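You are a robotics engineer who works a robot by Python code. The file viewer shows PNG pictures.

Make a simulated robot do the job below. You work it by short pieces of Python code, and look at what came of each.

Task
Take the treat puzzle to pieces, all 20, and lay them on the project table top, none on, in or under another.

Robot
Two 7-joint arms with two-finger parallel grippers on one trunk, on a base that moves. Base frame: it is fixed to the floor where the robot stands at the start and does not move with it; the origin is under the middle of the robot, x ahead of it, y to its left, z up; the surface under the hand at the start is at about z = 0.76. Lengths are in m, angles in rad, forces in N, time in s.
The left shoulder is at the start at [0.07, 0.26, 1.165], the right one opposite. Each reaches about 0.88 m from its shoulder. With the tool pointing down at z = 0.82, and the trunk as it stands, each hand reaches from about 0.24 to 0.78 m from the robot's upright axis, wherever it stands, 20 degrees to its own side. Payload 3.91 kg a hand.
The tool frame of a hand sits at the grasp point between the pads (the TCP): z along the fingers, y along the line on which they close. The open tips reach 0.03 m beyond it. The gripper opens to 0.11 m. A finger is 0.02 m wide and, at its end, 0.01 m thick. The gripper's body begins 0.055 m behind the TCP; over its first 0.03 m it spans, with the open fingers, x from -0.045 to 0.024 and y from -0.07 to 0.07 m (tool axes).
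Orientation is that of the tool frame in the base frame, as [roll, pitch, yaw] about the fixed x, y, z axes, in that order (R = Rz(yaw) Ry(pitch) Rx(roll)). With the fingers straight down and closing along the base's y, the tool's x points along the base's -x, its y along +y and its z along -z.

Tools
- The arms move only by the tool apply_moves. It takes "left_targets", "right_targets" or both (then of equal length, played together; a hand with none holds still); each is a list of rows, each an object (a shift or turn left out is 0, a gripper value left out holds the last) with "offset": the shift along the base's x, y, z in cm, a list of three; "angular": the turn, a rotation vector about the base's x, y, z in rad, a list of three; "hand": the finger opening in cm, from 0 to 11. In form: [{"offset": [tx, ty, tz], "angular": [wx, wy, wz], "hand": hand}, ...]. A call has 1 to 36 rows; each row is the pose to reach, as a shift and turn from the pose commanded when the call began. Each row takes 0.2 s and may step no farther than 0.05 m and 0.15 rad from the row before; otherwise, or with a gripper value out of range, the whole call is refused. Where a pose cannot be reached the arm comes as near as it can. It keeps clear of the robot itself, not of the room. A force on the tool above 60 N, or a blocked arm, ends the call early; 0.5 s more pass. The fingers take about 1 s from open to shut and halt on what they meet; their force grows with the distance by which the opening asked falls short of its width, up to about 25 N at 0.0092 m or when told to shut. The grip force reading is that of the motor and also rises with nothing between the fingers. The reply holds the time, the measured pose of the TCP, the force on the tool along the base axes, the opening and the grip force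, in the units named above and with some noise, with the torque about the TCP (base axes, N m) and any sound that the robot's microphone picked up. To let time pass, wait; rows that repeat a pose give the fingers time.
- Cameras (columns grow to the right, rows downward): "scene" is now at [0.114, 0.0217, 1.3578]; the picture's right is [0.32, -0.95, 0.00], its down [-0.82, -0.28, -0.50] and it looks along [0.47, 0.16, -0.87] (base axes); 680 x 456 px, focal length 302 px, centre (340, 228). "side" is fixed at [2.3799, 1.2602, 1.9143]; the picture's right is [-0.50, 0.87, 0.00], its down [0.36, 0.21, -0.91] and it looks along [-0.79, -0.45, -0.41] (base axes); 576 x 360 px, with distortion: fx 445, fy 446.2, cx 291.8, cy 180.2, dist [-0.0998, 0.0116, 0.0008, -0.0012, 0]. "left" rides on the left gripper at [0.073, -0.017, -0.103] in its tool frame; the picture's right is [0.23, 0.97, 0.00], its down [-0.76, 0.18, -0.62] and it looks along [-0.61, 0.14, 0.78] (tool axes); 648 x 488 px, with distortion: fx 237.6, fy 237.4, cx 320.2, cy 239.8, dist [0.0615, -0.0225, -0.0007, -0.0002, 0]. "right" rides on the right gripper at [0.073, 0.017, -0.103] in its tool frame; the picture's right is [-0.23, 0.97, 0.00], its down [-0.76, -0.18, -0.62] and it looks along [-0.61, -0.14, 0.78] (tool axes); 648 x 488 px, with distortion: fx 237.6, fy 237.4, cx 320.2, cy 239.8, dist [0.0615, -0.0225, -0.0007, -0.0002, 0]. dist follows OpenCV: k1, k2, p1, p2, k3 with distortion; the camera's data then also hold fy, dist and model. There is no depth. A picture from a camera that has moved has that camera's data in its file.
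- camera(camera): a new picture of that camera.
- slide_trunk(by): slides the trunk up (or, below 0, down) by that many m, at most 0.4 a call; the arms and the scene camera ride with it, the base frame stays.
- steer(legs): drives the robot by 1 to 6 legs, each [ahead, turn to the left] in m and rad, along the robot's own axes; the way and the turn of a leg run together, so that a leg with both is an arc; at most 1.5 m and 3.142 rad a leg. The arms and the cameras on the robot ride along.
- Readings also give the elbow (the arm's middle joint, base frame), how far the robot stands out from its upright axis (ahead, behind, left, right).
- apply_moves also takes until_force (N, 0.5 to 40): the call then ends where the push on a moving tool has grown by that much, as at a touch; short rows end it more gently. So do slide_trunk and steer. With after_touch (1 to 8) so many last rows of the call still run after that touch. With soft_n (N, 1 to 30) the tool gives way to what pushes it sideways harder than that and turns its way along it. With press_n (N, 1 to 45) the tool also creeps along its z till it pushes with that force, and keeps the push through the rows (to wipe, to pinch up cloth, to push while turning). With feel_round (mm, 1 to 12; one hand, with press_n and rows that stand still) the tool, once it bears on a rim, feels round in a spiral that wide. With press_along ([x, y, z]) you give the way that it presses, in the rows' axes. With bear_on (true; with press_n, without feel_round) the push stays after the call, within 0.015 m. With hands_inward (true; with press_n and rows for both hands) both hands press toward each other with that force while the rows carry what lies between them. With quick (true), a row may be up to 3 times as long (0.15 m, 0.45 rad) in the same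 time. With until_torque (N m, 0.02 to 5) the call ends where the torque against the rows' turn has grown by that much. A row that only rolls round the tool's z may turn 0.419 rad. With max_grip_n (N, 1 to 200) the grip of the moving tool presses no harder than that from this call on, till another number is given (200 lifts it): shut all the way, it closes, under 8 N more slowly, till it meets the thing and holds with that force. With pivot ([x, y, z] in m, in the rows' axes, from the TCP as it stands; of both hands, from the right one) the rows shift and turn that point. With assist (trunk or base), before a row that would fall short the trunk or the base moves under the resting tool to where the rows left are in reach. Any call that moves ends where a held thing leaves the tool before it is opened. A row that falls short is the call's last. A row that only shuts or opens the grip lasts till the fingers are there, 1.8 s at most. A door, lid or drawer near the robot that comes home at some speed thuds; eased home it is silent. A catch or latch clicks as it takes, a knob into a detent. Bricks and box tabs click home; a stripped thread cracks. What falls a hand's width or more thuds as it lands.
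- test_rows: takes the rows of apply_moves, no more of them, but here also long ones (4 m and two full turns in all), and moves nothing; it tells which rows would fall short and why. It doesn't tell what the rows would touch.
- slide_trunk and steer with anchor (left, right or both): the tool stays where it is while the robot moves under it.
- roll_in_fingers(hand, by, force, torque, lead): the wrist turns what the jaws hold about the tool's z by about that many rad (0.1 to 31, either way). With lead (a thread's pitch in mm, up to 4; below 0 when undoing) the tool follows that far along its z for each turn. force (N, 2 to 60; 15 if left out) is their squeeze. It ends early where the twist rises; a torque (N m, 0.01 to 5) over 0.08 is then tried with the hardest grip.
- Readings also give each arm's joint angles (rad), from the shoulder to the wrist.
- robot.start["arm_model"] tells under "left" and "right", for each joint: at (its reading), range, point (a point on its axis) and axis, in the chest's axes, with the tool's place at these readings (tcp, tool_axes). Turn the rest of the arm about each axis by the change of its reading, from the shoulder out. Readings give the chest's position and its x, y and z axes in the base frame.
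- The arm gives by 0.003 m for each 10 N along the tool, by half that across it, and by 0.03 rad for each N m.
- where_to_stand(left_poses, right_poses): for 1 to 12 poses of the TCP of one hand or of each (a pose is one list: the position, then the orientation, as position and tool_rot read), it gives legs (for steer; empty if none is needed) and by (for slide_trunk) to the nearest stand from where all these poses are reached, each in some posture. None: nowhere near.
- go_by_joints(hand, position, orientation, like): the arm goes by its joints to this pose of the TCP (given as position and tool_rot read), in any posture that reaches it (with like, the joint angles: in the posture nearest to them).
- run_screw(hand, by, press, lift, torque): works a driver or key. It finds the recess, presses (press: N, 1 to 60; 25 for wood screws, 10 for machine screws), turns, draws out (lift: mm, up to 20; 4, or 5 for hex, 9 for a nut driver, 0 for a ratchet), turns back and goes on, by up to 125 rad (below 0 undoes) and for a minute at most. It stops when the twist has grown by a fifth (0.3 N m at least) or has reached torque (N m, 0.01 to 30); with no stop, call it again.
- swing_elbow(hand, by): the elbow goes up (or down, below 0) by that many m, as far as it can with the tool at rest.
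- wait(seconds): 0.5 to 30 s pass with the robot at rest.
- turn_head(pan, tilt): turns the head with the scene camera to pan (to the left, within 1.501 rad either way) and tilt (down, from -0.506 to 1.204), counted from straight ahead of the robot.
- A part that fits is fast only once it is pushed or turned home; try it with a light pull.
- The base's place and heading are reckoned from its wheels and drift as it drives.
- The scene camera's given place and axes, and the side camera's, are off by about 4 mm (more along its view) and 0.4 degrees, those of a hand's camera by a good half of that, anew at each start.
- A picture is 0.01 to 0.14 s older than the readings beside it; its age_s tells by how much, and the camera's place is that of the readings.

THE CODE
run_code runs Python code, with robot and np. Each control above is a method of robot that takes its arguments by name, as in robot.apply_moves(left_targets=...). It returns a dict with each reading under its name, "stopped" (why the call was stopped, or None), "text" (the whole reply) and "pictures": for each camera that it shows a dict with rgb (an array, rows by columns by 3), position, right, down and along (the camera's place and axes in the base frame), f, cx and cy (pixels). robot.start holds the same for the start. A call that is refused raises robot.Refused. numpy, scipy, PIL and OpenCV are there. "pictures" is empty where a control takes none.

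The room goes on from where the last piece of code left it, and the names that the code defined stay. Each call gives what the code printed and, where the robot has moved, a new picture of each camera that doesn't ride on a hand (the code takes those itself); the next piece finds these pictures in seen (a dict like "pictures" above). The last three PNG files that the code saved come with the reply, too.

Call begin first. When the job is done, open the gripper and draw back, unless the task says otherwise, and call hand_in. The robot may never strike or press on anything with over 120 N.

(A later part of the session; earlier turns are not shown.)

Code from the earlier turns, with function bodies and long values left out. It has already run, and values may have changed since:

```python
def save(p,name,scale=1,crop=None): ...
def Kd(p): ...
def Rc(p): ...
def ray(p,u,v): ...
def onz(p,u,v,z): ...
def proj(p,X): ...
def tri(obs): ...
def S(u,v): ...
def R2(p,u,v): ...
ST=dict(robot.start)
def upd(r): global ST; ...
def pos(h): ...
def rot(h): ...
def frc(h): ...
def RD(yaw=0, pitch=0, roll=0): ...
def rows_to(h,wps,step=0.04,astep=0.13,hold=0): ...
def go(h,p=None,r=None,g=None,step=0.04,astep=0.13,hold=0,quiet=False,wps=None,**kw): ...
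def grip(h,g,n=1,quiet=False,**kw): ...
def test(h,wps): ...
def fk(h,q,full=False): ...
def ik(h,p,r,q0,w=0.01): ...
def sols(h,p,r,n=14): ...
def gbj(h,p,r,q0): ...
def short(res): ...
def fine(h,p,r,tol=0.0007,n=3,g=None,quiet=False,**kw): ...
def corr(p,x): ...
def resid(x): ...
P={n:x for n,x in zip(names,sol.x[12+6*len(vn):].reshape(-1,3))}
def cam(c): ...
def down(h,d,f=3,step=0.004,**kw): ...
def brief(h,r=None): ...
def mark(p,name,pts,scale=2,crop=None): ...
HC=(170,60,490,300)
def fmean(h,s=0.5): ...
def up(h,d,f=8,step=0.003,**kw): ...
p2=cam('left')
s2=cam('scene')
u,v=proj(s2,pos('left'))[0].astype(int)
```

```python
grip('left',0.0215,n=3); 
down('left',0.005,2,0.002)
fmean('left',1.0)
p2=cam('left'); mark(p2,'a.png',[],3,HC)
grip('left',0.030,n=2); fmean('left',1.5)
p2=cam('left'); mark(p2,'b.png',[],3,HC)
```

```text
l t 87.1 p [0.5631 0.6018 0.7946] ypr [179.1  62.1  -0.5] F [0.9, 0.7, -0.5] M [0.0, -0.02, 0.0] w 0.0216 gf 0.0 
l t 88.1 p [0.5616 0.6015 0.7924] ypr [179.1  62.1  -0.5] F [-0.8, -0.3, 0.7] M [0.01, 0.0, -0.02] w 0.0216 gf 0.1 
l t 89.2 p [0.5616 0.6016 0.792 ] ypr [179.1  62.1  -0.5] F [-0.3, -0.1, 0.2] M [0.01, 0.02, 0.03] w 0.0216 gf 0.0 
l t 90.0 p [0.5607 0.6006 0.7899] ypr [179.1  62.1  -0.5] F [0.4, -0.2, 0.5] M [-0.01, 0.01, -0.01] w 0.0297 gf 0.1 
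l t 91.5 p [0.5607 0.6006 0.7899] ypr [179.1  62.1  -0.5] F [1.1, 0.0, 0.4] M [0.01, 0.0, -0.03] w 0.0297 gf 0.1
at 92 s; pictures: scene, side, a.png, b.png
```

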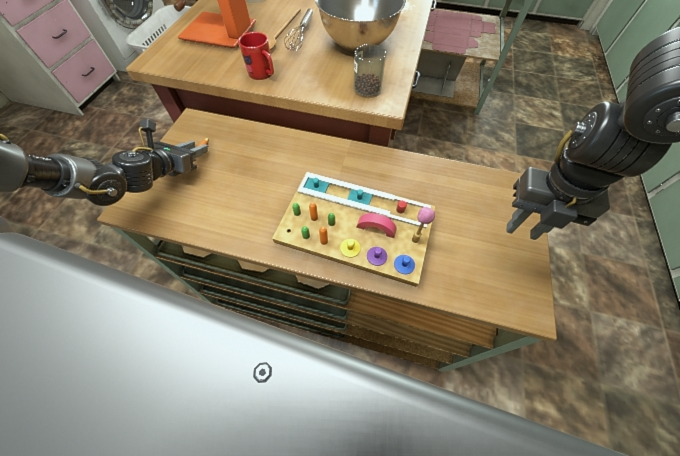

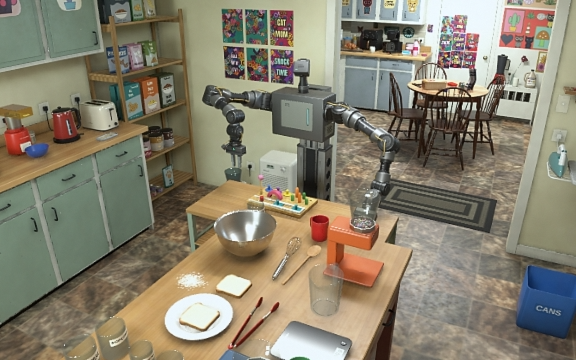

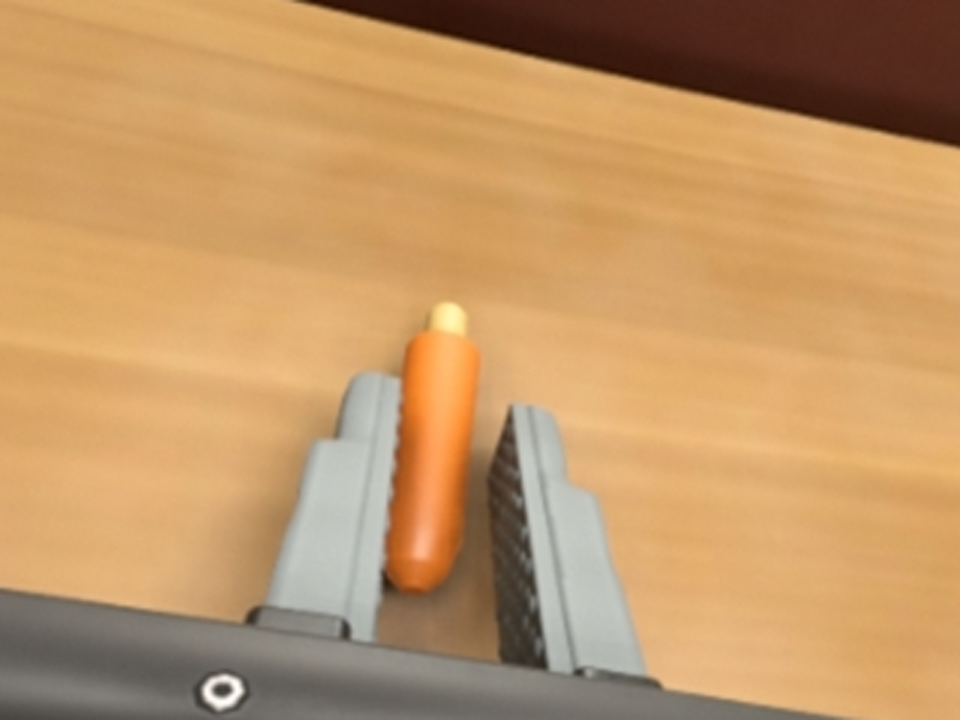

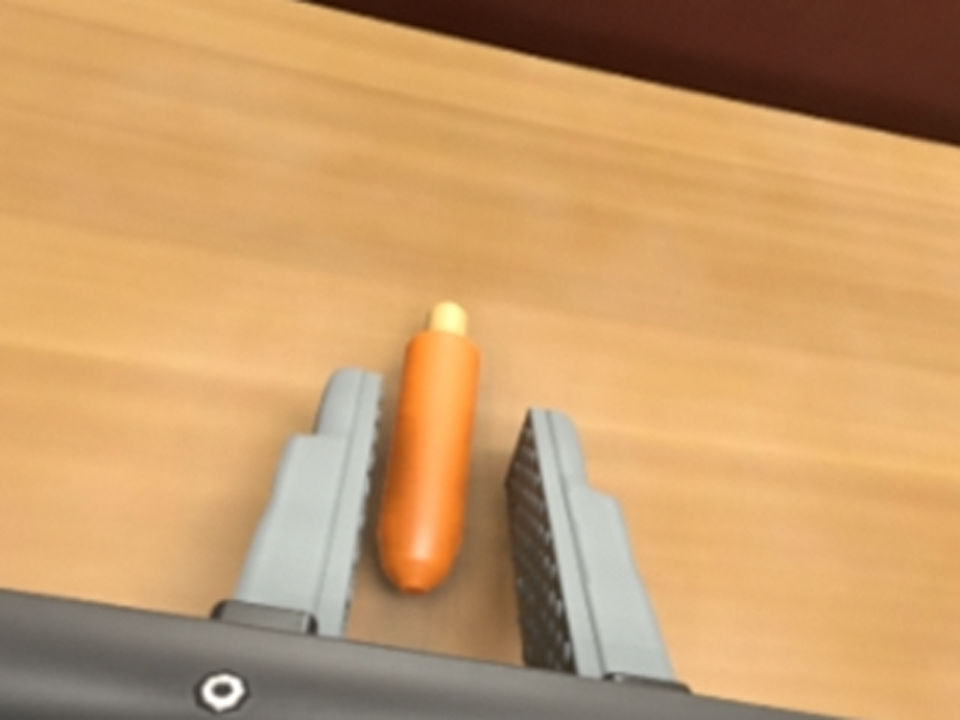

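```python
def rel(h,d,step=0.01,**kw): return go(h,pos(h)+np.array(d),None,step=step,**kw)
def rise(h,d,step=0.01,**kw):
    n=int(np.ceil(d/step)); rows=[{'offset':[0,0,100*d*(i+1)/n]} for i in range(n)]
    res=upd(robot.apply_moves(**{h+'_targets':rows},**kw)); 
    if res['stopped']: brief(h)
    return res
def approach(h,t,zg,yaw=180,op=0.032,zh=0.90,pitch=0):
    R=RD(yaw,pitch)
    go(h,[t[0],t[1],max(zh,pos(h)[2])],R,op,astep=0.12,quiet=True)
    fine(h,[t[0],t[1],zg+0.045],R,n=1,tol=0.0015,quiet=True)
    res=go(h,[t[0],t[1],zg],R,step=0.008,until_force=4,quiet=True)
    if res['stopped']: raise Exception('touch on approach')
    fine(h,[t[0],t[1],zg],R,n=1,tol=0.001)
def pull(h,gf=22,d=0.024,f=14):
    grip(h,0.0,max_grip_n=gf)
    res=up(h,0.009,f,0.001)
    if res['stopped']: raise Exception('pull stopped')
    res=up(h,d-0.009,f,0.003)
    if res['stopped']: raise Exception('pull stopped')
rise('left',0.03,0.005); rise('left',0.10,0.03)
approach('left',P['o2'],0.840)
p1=cam('left'); mark(p1,'a.png',[P[k] for k in ['g1','g3','o2','g2','o1']],3,HC)
pull('left')
rise('left',0.06,0.02)
p2=cam('left'); mark(p2,'b.png',[P[k] for k in ['g1','g3','g2','o1']],3,HC)
```

```text
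l t 102.3 p [0.4644 0.2049 0.8412] ypr [180.1   0.5   0.1] F [-0.5, 0.3, -0.6] M [0.0, -0.02, 0.01] w 0.0321 gf 0.1 
l t 103.5 p [0.4647 0.2049 0.841 ] ypr [180.2   0.5   0.4] F [-0.9, -1.4, 0.5] M [-0.1, 0.01, 0.01] w 0.0167 gf 18.2 
l t 105.5 p [0.4648 0.2057 0.8472] ypr [180.3   0.5   0.3] F [0.2, 0.0, -2.0] M [0.02, -0.02, 0.0] w 0.0167 gf 18.2 
l t 106.9 p [0.4661 0.2067 0.8645] ypr [180.3   0.5   0.4] F [-0.6, -0.9, -1.0] M [-0.02, 0.0, -0.03] w 0.0167 gf 17.8 
    ['heard: pop']
at 108 s; pictures: scene, side, a.png, b.png
```

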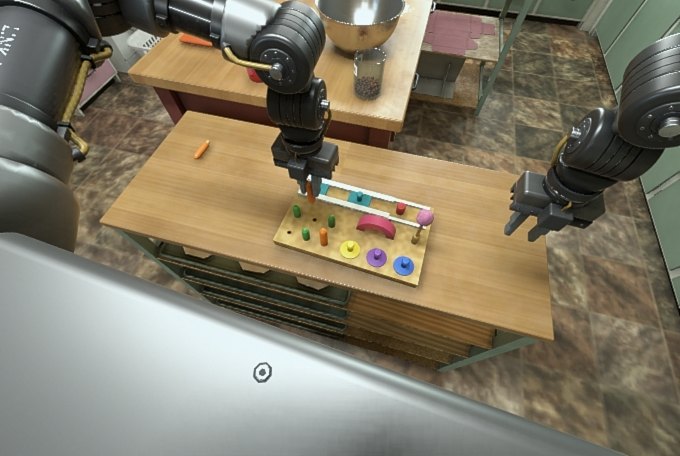

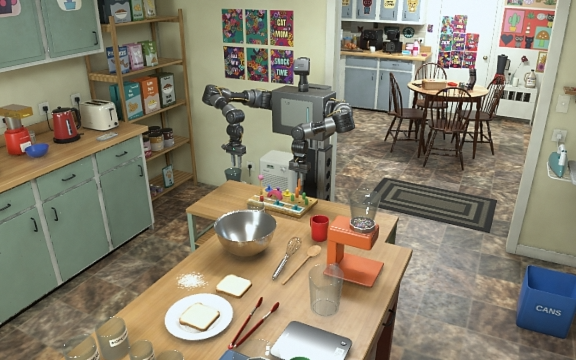

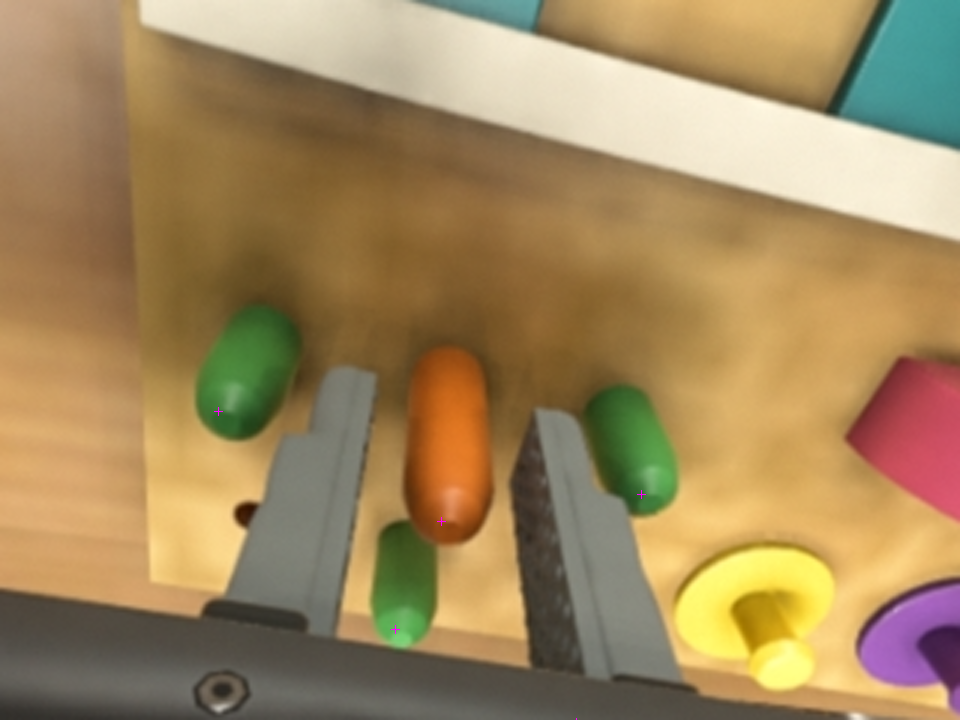

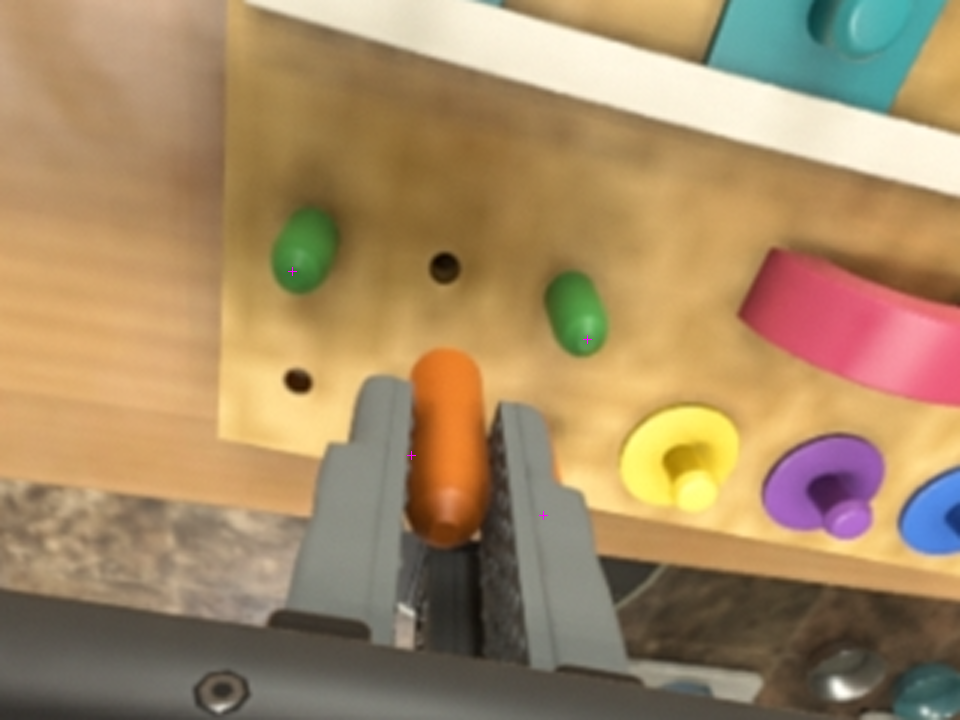

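```python
def lay(h,x,y,zc,yaw=180,tilt=62,low=0.004,op1=0.0215,op2=0.029,name=None):
    R=RD(yaw,tilt)
    go(h,[x,y,0.93],R,astep=0.1,hold=1,quiet=True)
    if short(ST): raise Exception('short')
    go(h,[x,y,zc+0.02],R,step=0.02,hold=1,quiet=True)
    if short(ST) or ST['stopped']: raise Exception('short')
    res=down(h,0.03,2,0.002)
    if not res['stopped'] or abs(pos(h)[2]-zc)>0.007: raise Exception('no touch where expected')
    grip(h,op1,n=3,quiet=True)
    if low: down(h,low,2,0.002)
    upd(robot.wait(seconds=1.0))
    grip(h,op2,n=2,quiet=True); upd(robot.wait(seconds=1.0))
    rise(h,0.025,0.005); 
    if name: mark(cam(h),name,[],2,(120,60,540,300))
    rise(h,0.11,0.03)
go('left',[0.52,0.40,0.95],RD(180,10),quiet=True)
lay('left',0.56,0.55,0.796,name='a.png')
approach('left',P['o1'],0.840)
pull('left'); rise('left',0.07,0.02)
p2=cam('left'); mark(p2,'b.png',[P[k] for k in ['g1','g3','g2']],2,HC)
go('left',[0.52,0.38,0.95],RD(180,10),quiet=True)
lay('left',0.56,0.50,0.796,name='c.png')
```

```text
l t 117.1 p [0.558  0.549  0.7968] ypr [180.3  62.3   0.4] F [0.5, -0.7, 0.1] M [-0.03, -0.04, -0.03] w 0.0167 gf 17.7 STOP: stopped in row 12 (left hand): the force on the tool changed by as much as was asked; the commanded pose now l
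l t 118.7 p [0.5589 0.5494 0.7933] ypr [180.6  61.8   0.8] F [0.7, 0.2, 0.1] M [-0.02, -0.02, 0.0] w 0.0215 gf 0.2 
l t 131.7 p [0.4125 0.1605 0.8408] ypr [180.3   0.2   0.2] F [0.0, -0.7, 0.0] M [0.01, 0.0, -0.01] w 0.0316 gf 0.1 
l t 132.6 p [0.4123 0.1614 0.8405] ypr [180.3   0.1   0.1] F [-0.3, 0.2, 0.7] M [0.06, 0.03, 0.03] w 0.0171 gf 22.0 
l t 134.9 p [0.4112 0.1605 0.8504] ypr [180.3  -0.1  -0.1] F [-2.9, 1.9, 1.0] M [0.13, 0.16, 0.01] w 0.0165 gf 21.2 
    ['heard: pop']
l t 136.4 p [0.412  0.1604 0.8644] ypr [180.3   0.2   0.1] F [0.3, 0.8, 0.6] M [-0.03, -0.04, 0.02] w 0.0165 gf 21.2 
l t 146.8 p [0.5604 0.4986 0.7952] ypr [179.8  62.3  -0.1] F [0.6, -0.4, -0.4] M [-0.02, -0.06, 0.02] w 0.0165 gf 20.8 STOP: stopped in row 12 (left hand): the force on the tool changed by as much as was asked; the commanded pose now l
l t 148.8 p [0.5602 0.4989 0.7924] ypr [180.2  61.8   0.3] F [0.7, 0.7, -0.2] M [-0.02, -0.02, 0.0] w 0.0215 gf 0.1
at 154 s; pictures: scene, side, a.png, b.png, c.png
```

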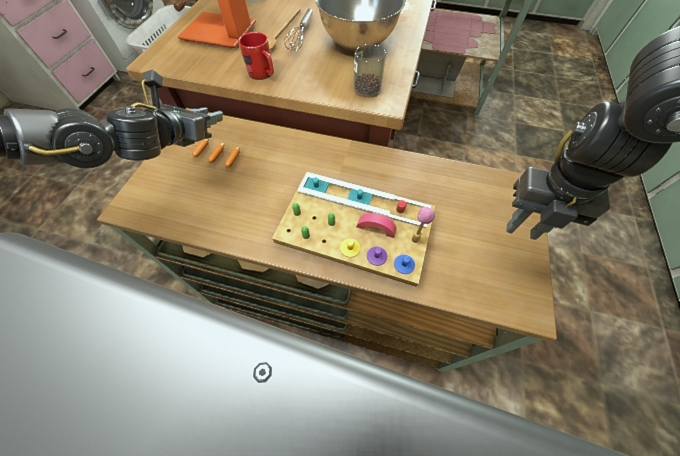

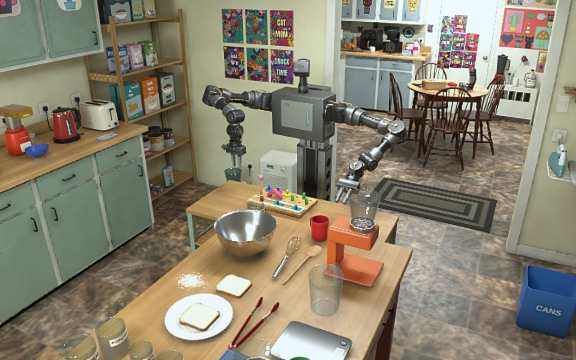

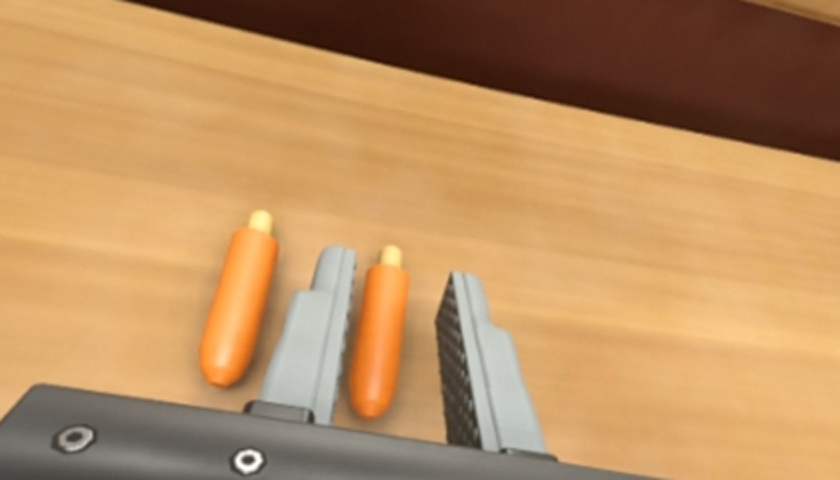

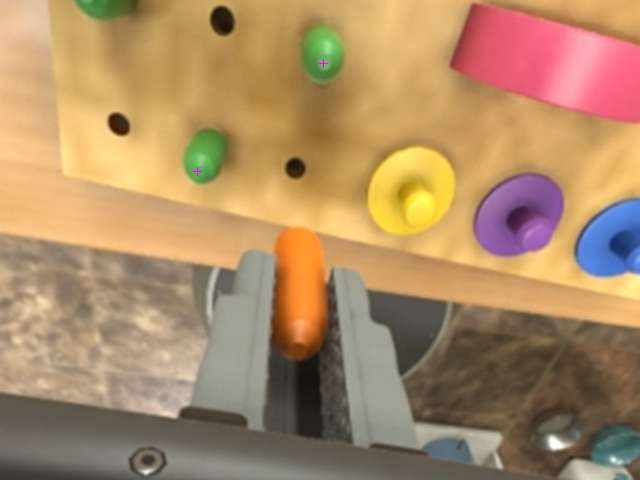

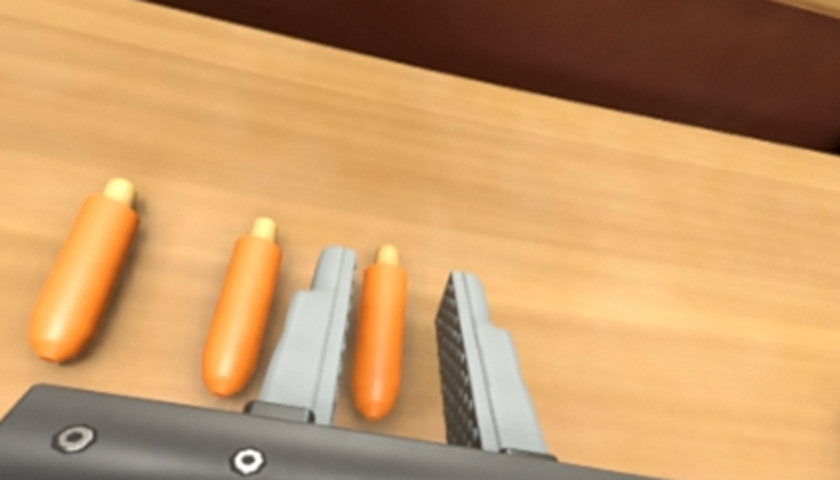

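```python
approach('left',P['g3'],0.824)
p1=cam('left'); mark(p1,'a.png',[P[k] for k in ['g1','g3','g2']],2,HC)
pull('left'); rise('left',0.07,0.02)
p2=cam('left'); mark(p2,'b.png',[P[k] for k in ['g1','g2']],2,HC)
go('left',[0.52,0.36,0.95],RD(180,10),quiet=True)
lay('left',0.57,0.452,0.789,low=0,name='c.png')
```

```text
l t 161.6 p [0.464  0.2501 0.8236] ypr [179.9  -0.1   0.1] F [0.5, -0.2, -0.4] M [-0.01, 0.0, 0.02] w 0.0318 gf 0.0 
l t 162.8 p [0.4642 0.2501 0.8234] ypr [179.9  -0.1   0.2] F [0.2, -2.7, -0.6] M [-0.1, 0.0, -0.01] w 0.0167 gf 17.9 
l t 165.0 p [0.4644 0.2496 0.8322] ypr [179.9   0.1  -0. ] F [2.2, 0.6, -1.8] M [0.06, -0.05, -0.01] w 0.0167 gf 18.1 
l t 166.5 p [0.4635 0.2486 0.847 ] ypr [179.9  -0.1  -0. ] F [-0.4, -0.3, -0.1] M [0.0, 0.01, 0.01] w 0.0167 gf 18.1 
    ['heard: pop']
l t 176.9 p [0.5702 0.4512 0.7882] ypr [180.2  61.8   0.3] F [0.2, -0.2, 1.7] M [-0.01, -0.03, 0.0] w 0.0167 gf 18.1 STOP: stopped in row 13 (left hand): the force on the tool changed by as much as was asked; the commanded pose now l
at 184 s; pictures: scene, side, a.png, b.png, c.png
```

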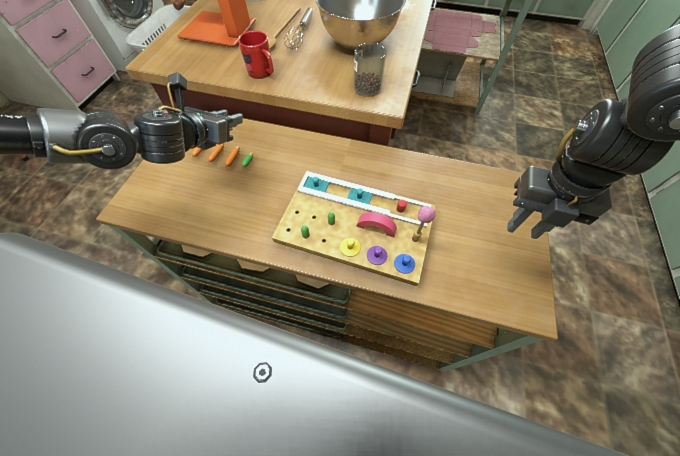

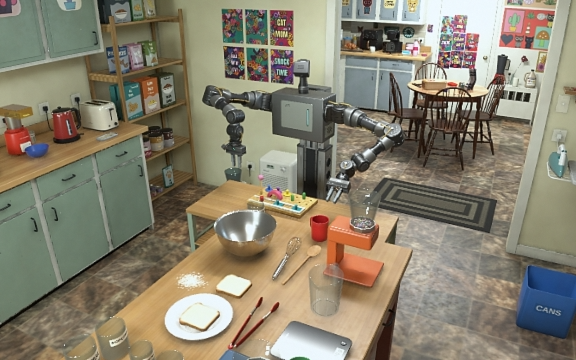

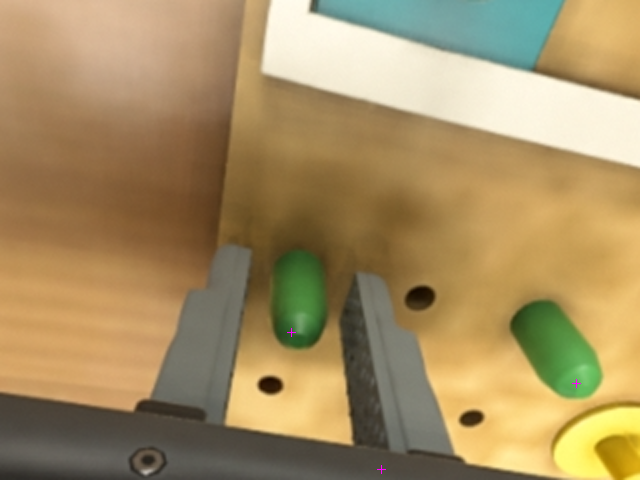

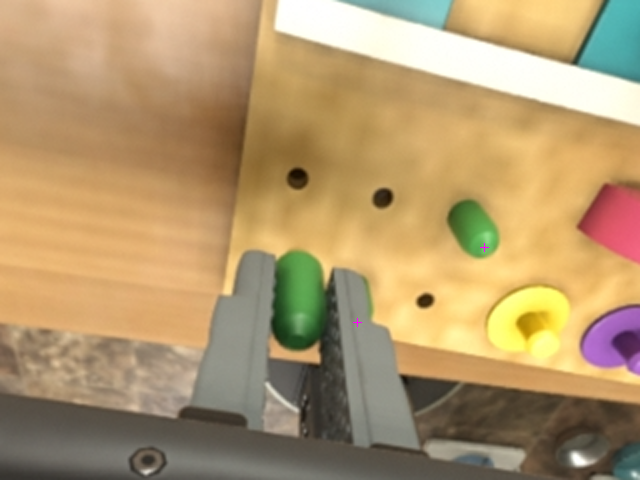

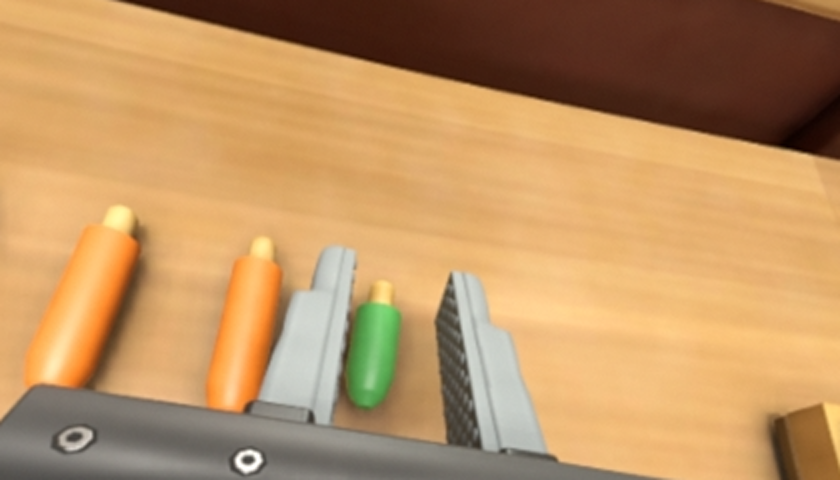

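```python
for k,y,nm in [('g1',0.407,'a.png'),('g2',0.362,'b.png')]:
    approach('left',P[k]-[0,0.0005,0],0.824)
    pull('left'); rise('left',0.07,0.02)
    go('left',[0.50,0.33,0.95],RD(180,10),quiet=True)
    lay('left',0.57,y,0.789,low=0,name=nm)
```

```text
l t 190.9 p [0.4122 0.2051 0.8239] ypr [179.8   0.2  -0.3] F [-0.5, -0.2, 0.6] M [0.02, -0.03, -0.04] w 0.0316 gf 0.2 
l t 191.9 p [0.4124 0.2052 0.8238] ypr [179.8   0.2  -0.3] F [0.0, 1.6, 0.7] M [0.02, 0.02, 0.05] w 0.0167 gf 22.5 
l t 194.2 p [0.4121 0.206  0.8314] ypr [179.8   0.3  -0.2] F [0.5, -0.2, -3.1] M [0.0, -0.07, 0.0] w 0.0166 gf 22.4 
l t 195.5 p [0.4117 0.2062 0.847 ] ypr [179.8   0.2  -0.3] F [0.2, 0.5, -0.4] M [-0.01, 0.03, 0.0] w 0.0166 gf 22.6 
    ['heard: pop']
l t 205.5 p [0.5689 0.4055 0.7869] ypr [179.7  62.2  -0.2] F [0.5, -0.5, 1.9] M [-0.02, -0.06, -0.03] w 0.0166 gf 22.3 STOP: stopped in row 13 (left hand): the force on the tool changed by as much as was asked; the commanded pose now l
l t 219.6 p [0.4624 0.1601 0.8251] ypr [180.3   0.1  -0. ] F [1.0, -0.8, 0.5] M [0.02, 0.01, 0.04] w 0.0315 gf 0.2 
l t 220.6 p [0.4628 0.1595 0.8244] ypr [180.    0.3  -0.3] F [0.7, 2.2, 0.5] M [0.08, -0.05, 0.02] w 0.0167 gf 21.6 
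l t 222.8 p [0.4622 0.1611 0.833 ] ypr [179.9   0.1  -0.3] F [-0.9, 2.8, -2.3] M [0.14, 0.01, -0.02] w 0.0166 gf 21.5 
l t 224.2 p [0.462  0.1602 0.8476] ypr [179.9   0.2  -0.1] F [0.1, 0.5, -0.9] M [-0.02, 0.0, 0.0] w 0.0166 gf 22.2 
    ['heard: pop']
l t 234.7 p [0.5699 0.3622 0.7862] ypr [180.1  62.3   0.3] F [0.3, -0.6, -0.7] M [-0.01, -0.01, -0.04] w 0.0165 gf 21.0 STOP: stopped in row 14 (left hand): the force on the tool changed by as much as was asked; the commanded pose now l
at 241 s; pictures: scene, side, a.png, b.png
```

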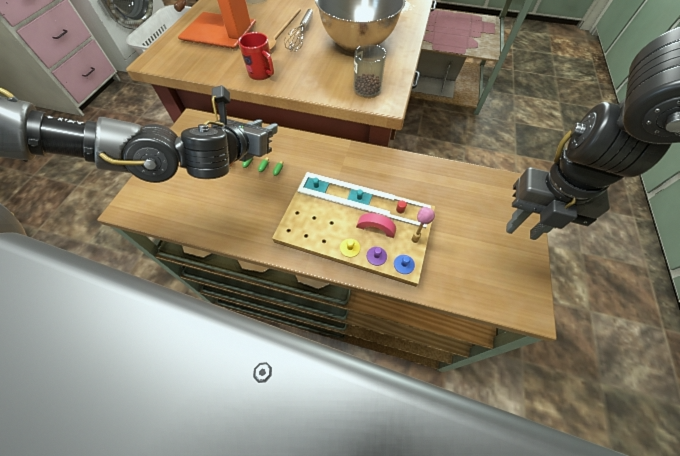

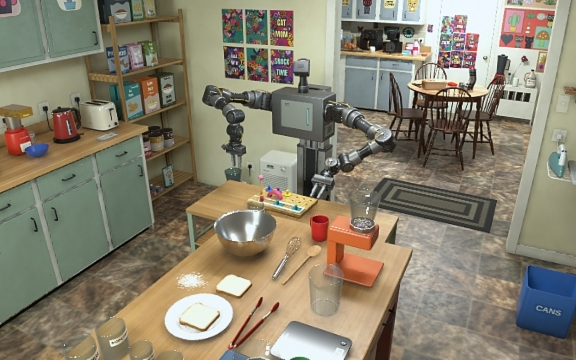

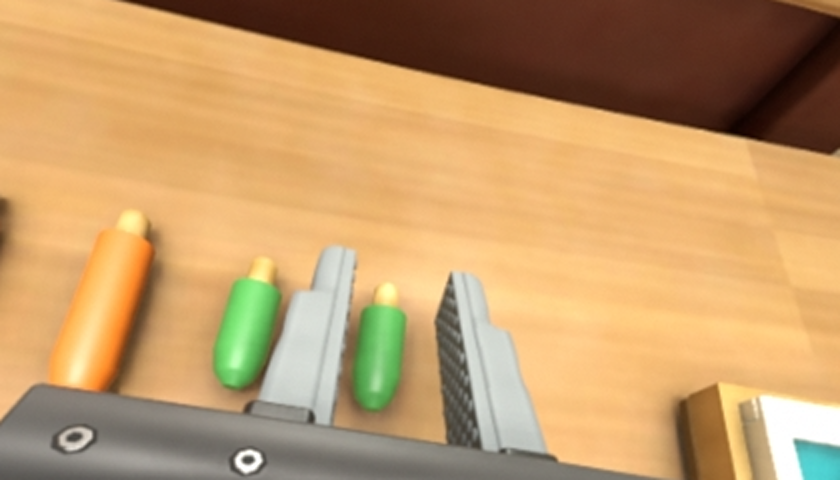

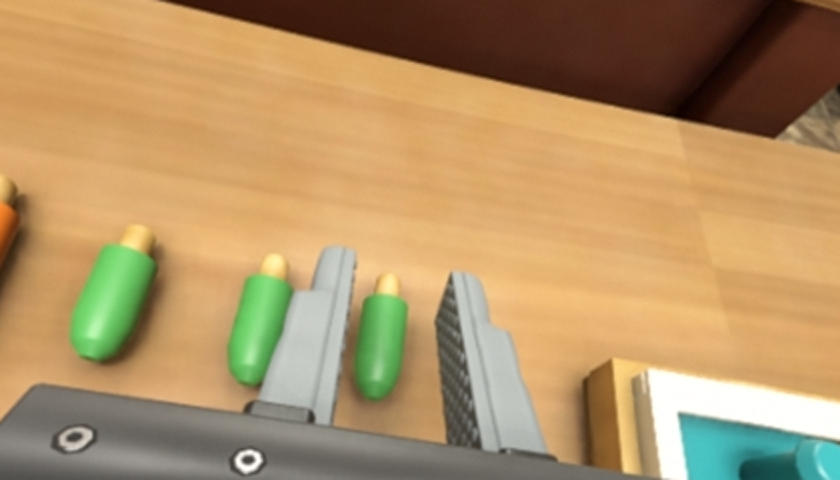

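```python
go('left',[0.48,0.28,0.95],RD(180,10),quiet=True,astep=0.1)
approach('left',P['yellow'],0.822)
p1=cam('left'); mark(p1,'a.png',[P[k] for k in ['yellow','purple']],2,HC)
grip('left',0.0,max_grip_n=20)
res=up('left',0.008,10,0.001); fmean('left')
p1=cam('left'); mark(p1,'b.png',[P[k] for k in ['yellow','purple']],2,HC)
```

```text
l t 250.7 p [0.4153 0.0997 0.8218] ypr [179.9  -0.1   0.5] F [0.1, 0.0, -0.8] M [0.01, 0.01, 0.03] w 0.0313 gf 0.0 
l t 251.6 p [0.4156 0.0997 0.8223] ypr [179.9  -0.2   0.3] F [0.5, 0.9, 0.4] M [0.05, -0.02, 0.0] w 0.0164 gf 18.0 
l t 253.8 p [0.4152 0.0989 0.8297] ypr [179.8  -0.2   0.4] F [0.0, 0.6, 0.1] M [0.04, 0.03, 0.01] w 0.0164 gf 17.9 
l t 254.3 p [0.4152 0.0989 0.8296] ypr [179.8  -0.2   0.4] F [0.3, -0.1, 0.3] M [0.01, -0.01, -0.02] w 0.0164 gf 18.0
at 254 s; pictures: scene, side, a.png, b.png
```

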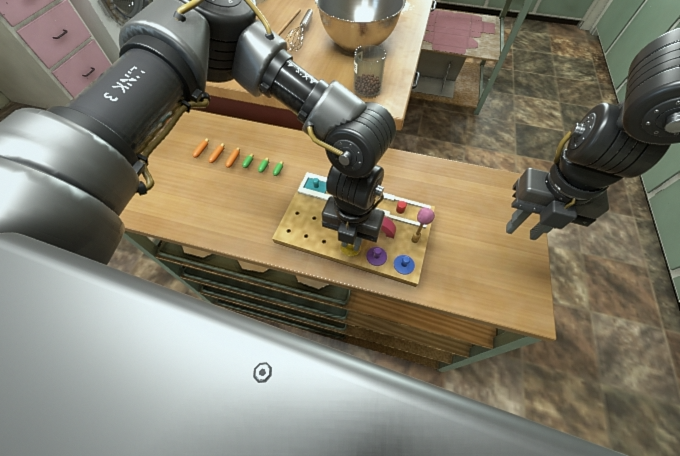

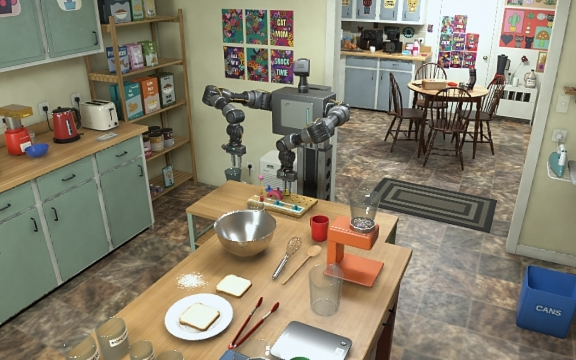

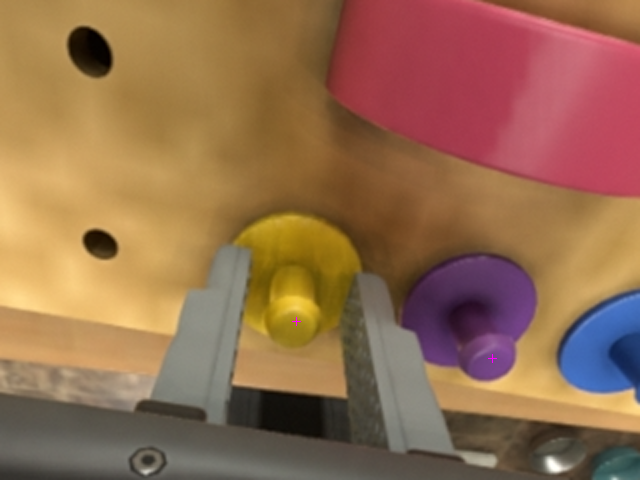

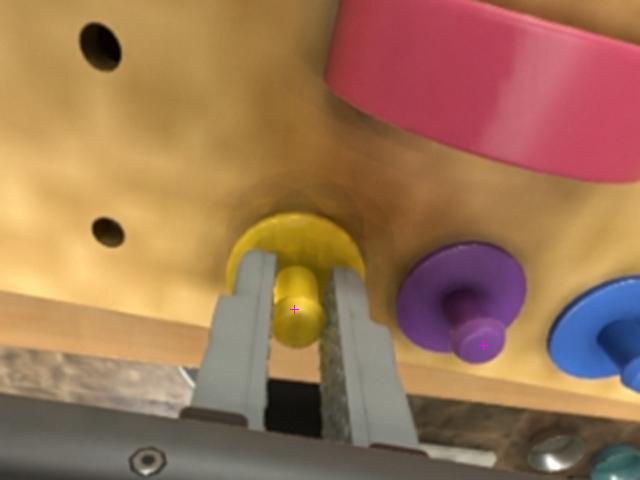

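```python
up('left',0.02,6,0.003); rise('left',0.06,0.02); upd(robot.wait(seconds=0.5))
p1=cam('left'); mark(p1,'a.png',[],3,HC)
go('left',[0.45,0.33,0.95],RD(180),hold=1)
s2=cam('scene'); save(s2,'b.png',5,(220,110,460,300))
```

```text
l t 256.0 p [0.4162 0.0984 0.8499] ypr [179.8  -0.2   0.4] F [-1.0, 0.9, 0.1] M [0.0, -0.04, -0.01] w 0.0164 gf 18.3 
l t 259.5 p [0.449  0.3305 0.9491] ypr [180.    0.1  -0.2] F [0.6, -0.9, -0.7] M [0.04, 0.02, -0.01] w 0.0164 gf 18.0
at 260 s; pictures: scene, side, a.png, b.png
```

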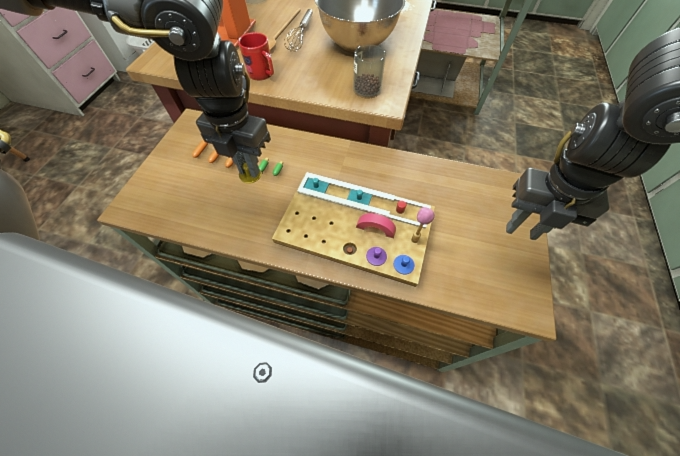

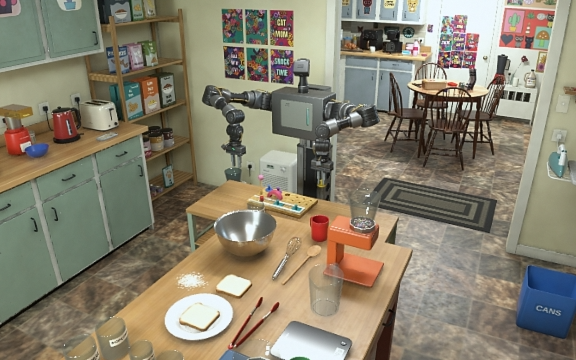

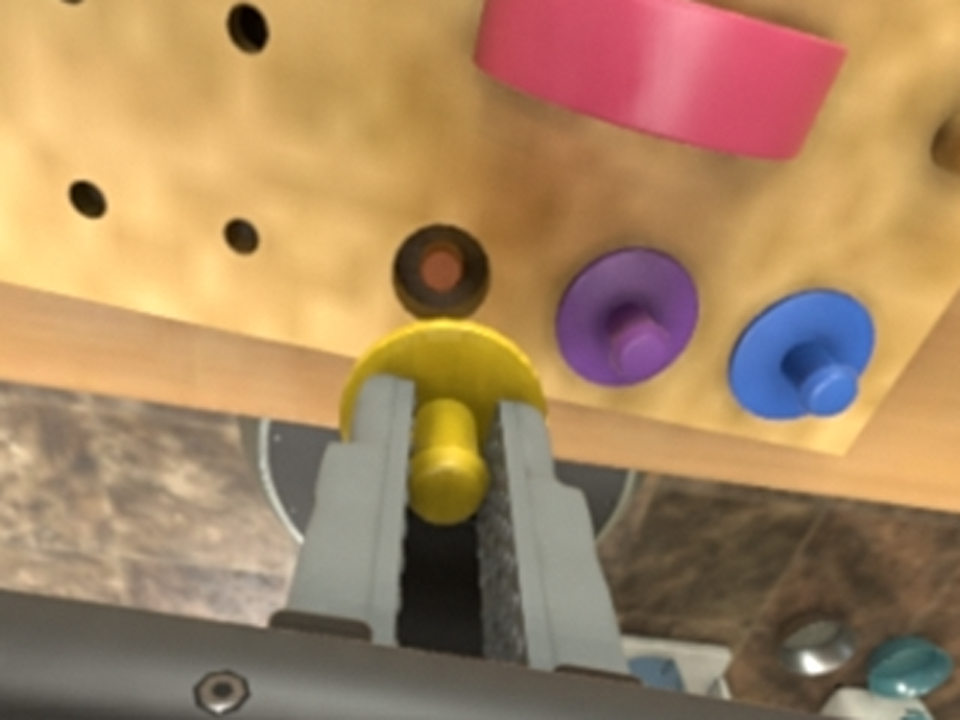

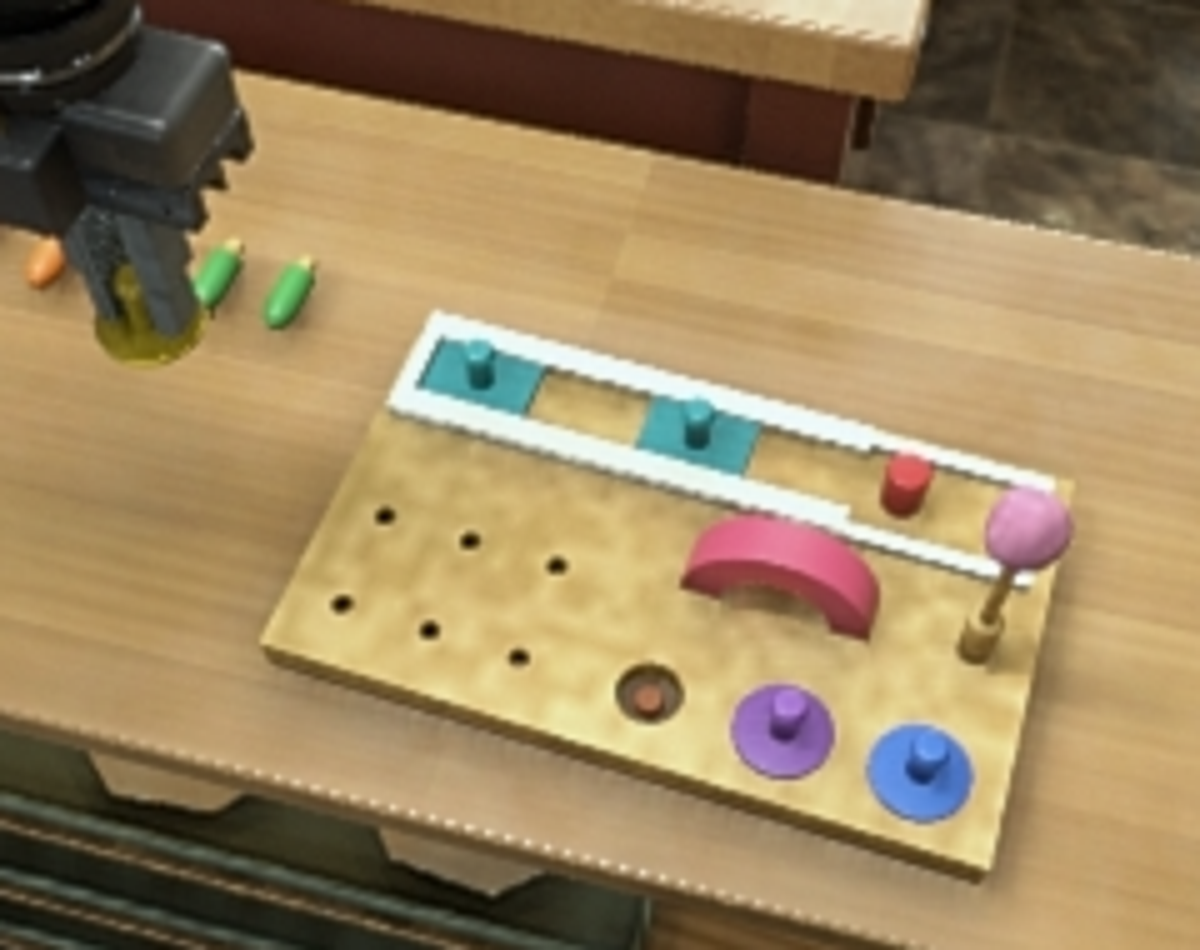

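```python
def put(h,x,y,zc,yaw=180,op=0.03,tol=0.012,name=None,zh=0.93,f=2):
    R=RD(yaw)
    go(h,[x,y,max(zh,pos(h)[2])],R,astep=0.12,hold=1,quiet=True)
    if short(ST): brief(h); raise Exception('short')
    go(h,[x,y,zc+0.02],R,step=0.025,hold=1,quiet=True)
    if short(ST) or ST['stopped']: brief(h); raise Exception('short')
    res=down(h,0.02+tol,f,0.002)
    if not res['stopped']: raise Exception('no touch where expected')
    grip(h,op,n=3,quiet=True)
    rise(h,0.04,0.008)
    if name: mark(cam(h),name,[],2,(120,60,540,300))
    rise(h,0.08,0.03)
put('left',0.46,0.60,0.804,name='c.png')
go('left',[0.42,0.25,0.93],RD(180),0.06,quiet=True)
fine('left',[0.385,0.11,0.86],RD(180,0),n=1); w1=cam('left'); save(w1,'a.png',5,(240,60,420,210))
fine('left',[0.425,0.135,0.85],RD(180,0),n=1); w2=cam('left'); save(w2,'b.png',5,(280,100,460,250))
```

```text
l t 266.4 p [0.4605 0.5976 0.8013] ypr [179.9   0.1  -0.1] F [-0.3, 0.0, 0.1] M [0.0, 0.03, 0.02] w 0.0164 gf 17.7 STOP: stopped in row 12 (left hand): the force on the tool changed by as much as was asked; the commanded pose now l
l t 274.6 p [0.3849 0.1104 0.8592] ypr [180.1  -0.1   0.2] F [0.1, -0.8, -0.4] M [0.03, 0.01, 0.0] w 0.0596 gf 0.1 
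l t 276.1 p [0.4258 0.1335 0.8499] ypr [180.   -0.2   0.2] F [-0.5, -0.4, -0.8] M [0.02, -0.02, 0.0] w 0.0596 gf 0.1
at 276 s; pictures: scene, side, c.png, a.png, b.png
```

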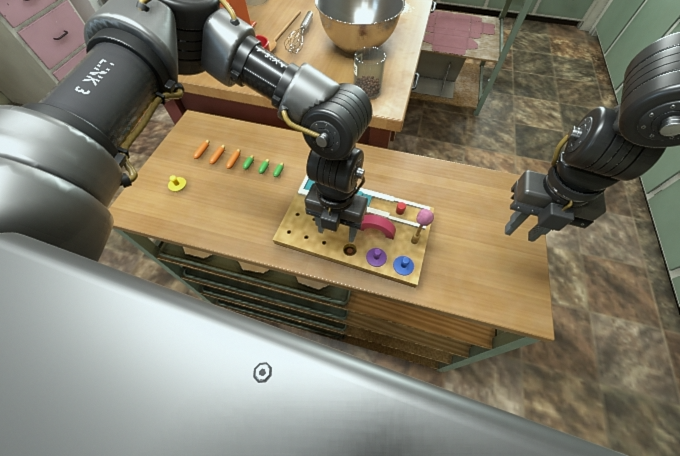

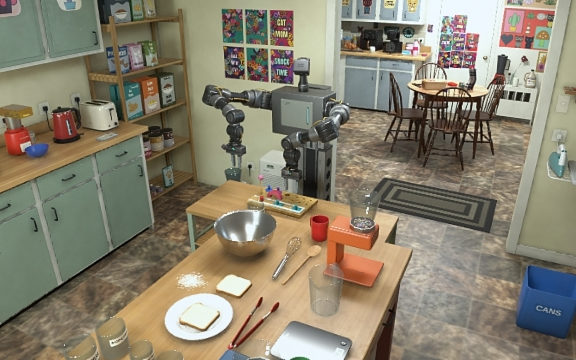

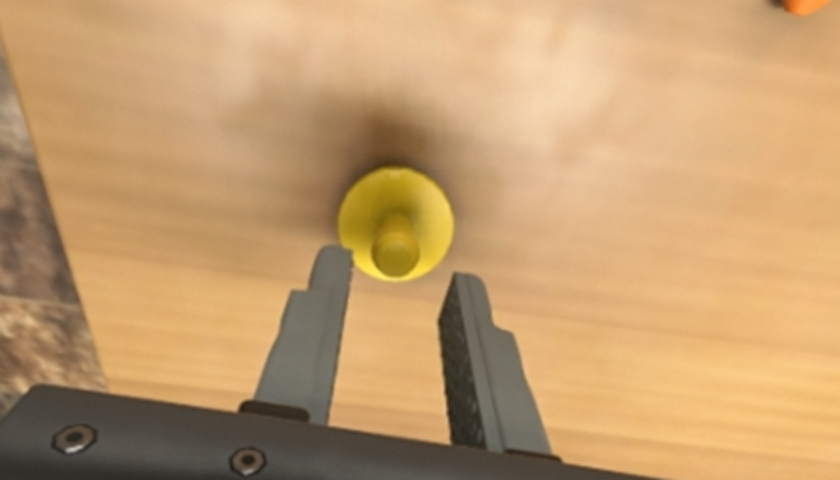

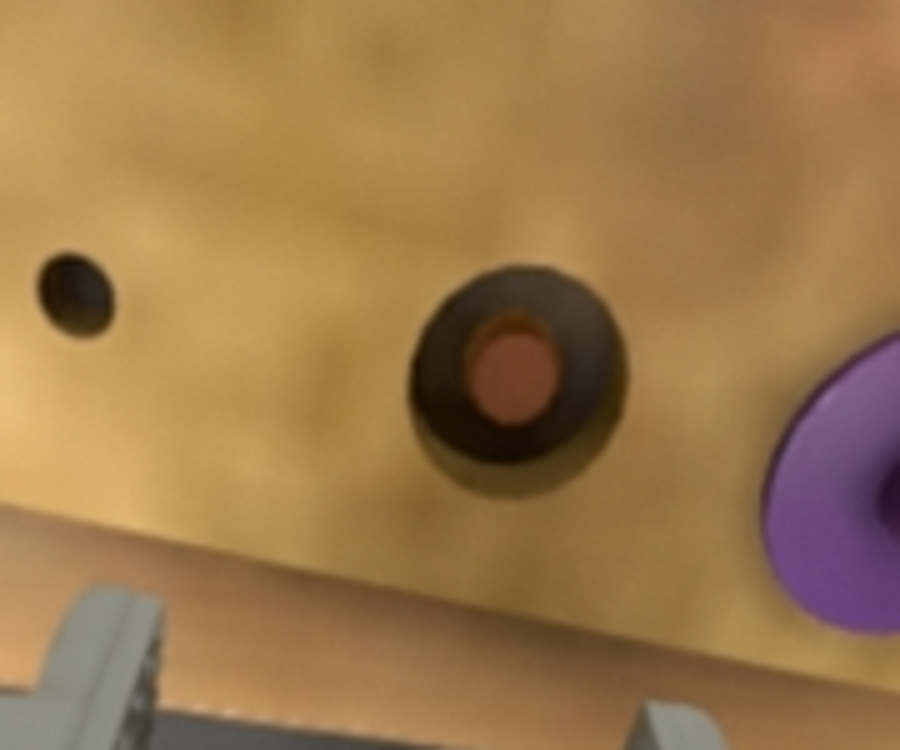

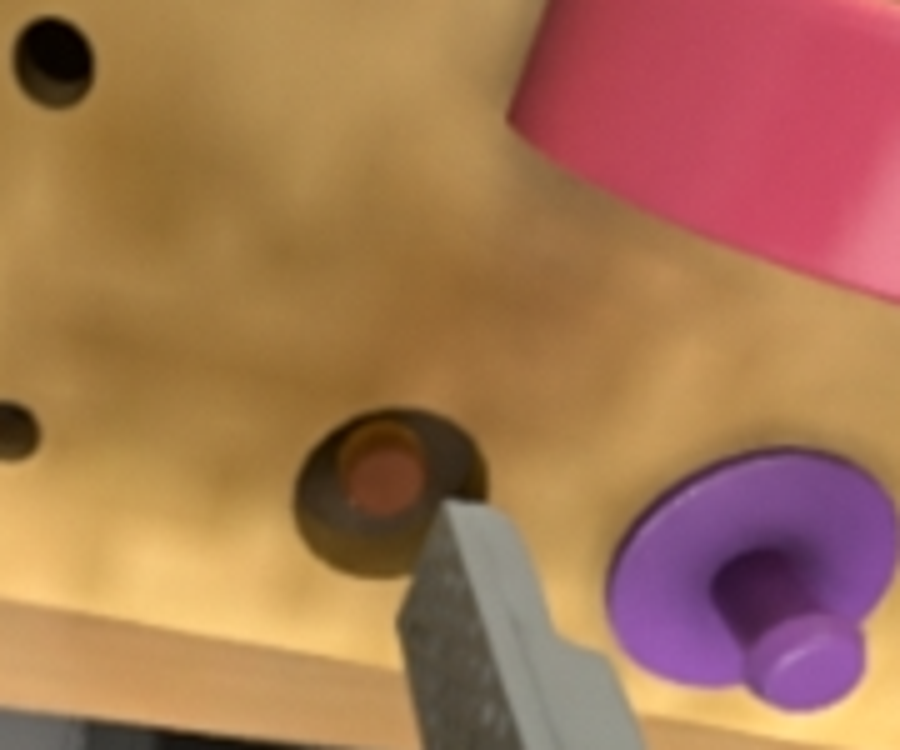

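```python
def cpx(pts,x0,y0,s): return np.array([((u+.5)/s-.5+x0,(v+.5)/s-.5+y0) for u,v in pts])
def circ(p,uvs,z):
    X=np.array([onz(p,u,v,z)[:2] for u,v in uvs]); A=np.c_[2*X,np.ones(len(X))]; s=np.linalg.lstsq(A,(X**2).sum(1),rcond=None)[0]
    return s[:2],2*np.sqrt(s[2]+s[0]**2+s[1]**2)
rim1=cpx([(525,264),(628,372),(515,498),(408,388),(598,295),(590,462),(440,465),(445,298)],240,60,5)
fl1=cpx([(505,464),(570,445),(618,370),(440,440)],240,60,5)
tr1=cpx([(513,334),(558,378),(513,424),(469,380)],240,60,5)
rim2=cpx([(400,407),(488,482),(380,578),(293,505),(320,442),(465,432),(315,555)],280,100,5)
fl2=cpx([(375,538),(320,520),(300,490),(420,528)],280,100,5)
tr2=cpx([(385,443),(425,478),(385,515),(347,480)],280,100,5)
for z in [0.782,0.776,0.772,0.768]:
    print(z,'rim',circ(w1,rim1,z),circ(w2,rim2,z)); print('  floor',circ(w1,fl1,z),circ(w2,fl2,z)); print('  treat',circ(w1,tr1,z),circ(w2,tr2,z))
```

```text
0.782 rim (array([0.4147, 0.0988]), np.float64(0.031385122469966775)) (array([0.4145, 0.1003]), np.float64(0.031575009688329374))
  floor (array([0.4187, 0.1007]), np.float64(0.030593906028511822)) (array([0.4203, 0.1033]), np.float64(0.02807868297767547))
  treat (array([0.4155, 0.0997]), np.float64(0.01241567185248709)) (array([0.4175, 0.1019]), np.float64(0.012842245908308856))
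0.776 rim (array([0.4132, 0.0979]), np.float64(0.03242559960560855)) (array([0.4115, 0.0985]), np.float64(0.03266957632166471))
  floor (array([0.4173, 0.0998]), np.float64(0.031608152818309115)) (array([0.4175, 0.1016]), np.float64(0.029052047350289708))
  treat (array([0.414 , 0.0988]), np.float64(0.012827275238708986)) (array([0.4146, 0.1002]), np.float64(0.013287430058896283))
0.772 rim (array([0.4122, 0.0973]), np.float64(0.03311925102937591)) (array([0.4095, 0.0973]), np.float64(0.0333992874105498))
  floor (array([0.4164, 0.0993]), np.float64(0.03228431734484436)) (array([0.4156, 0.1005]), np.float64(0.029700956932028275))
  treat (array([0.413 , 0.0982]), np.float64(0.013101677496189342)) (array([0.4126, 0.099 ]), np.float64(0.01358421949264513))
0.768 rim (array([0.4111, 0.0966]), np.float64(0.033812902453124724)) (array([0.4075, 0.0961]), np.float64(0.034128998499446464))
  floor (array([0.4155, 0.0987]), np.float64(0.03296048187138197)) (array([0.4137, 0.0994]), np.float64(0.030349866513753453))
  treat (array([0.412 , 0.0976]), np.float64(0.013376079753696968)) (array([0.4107, 0.0979]), np.float64(0.013881008926400915))
at 276 s; pictures: none, as the robot has not moved
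```

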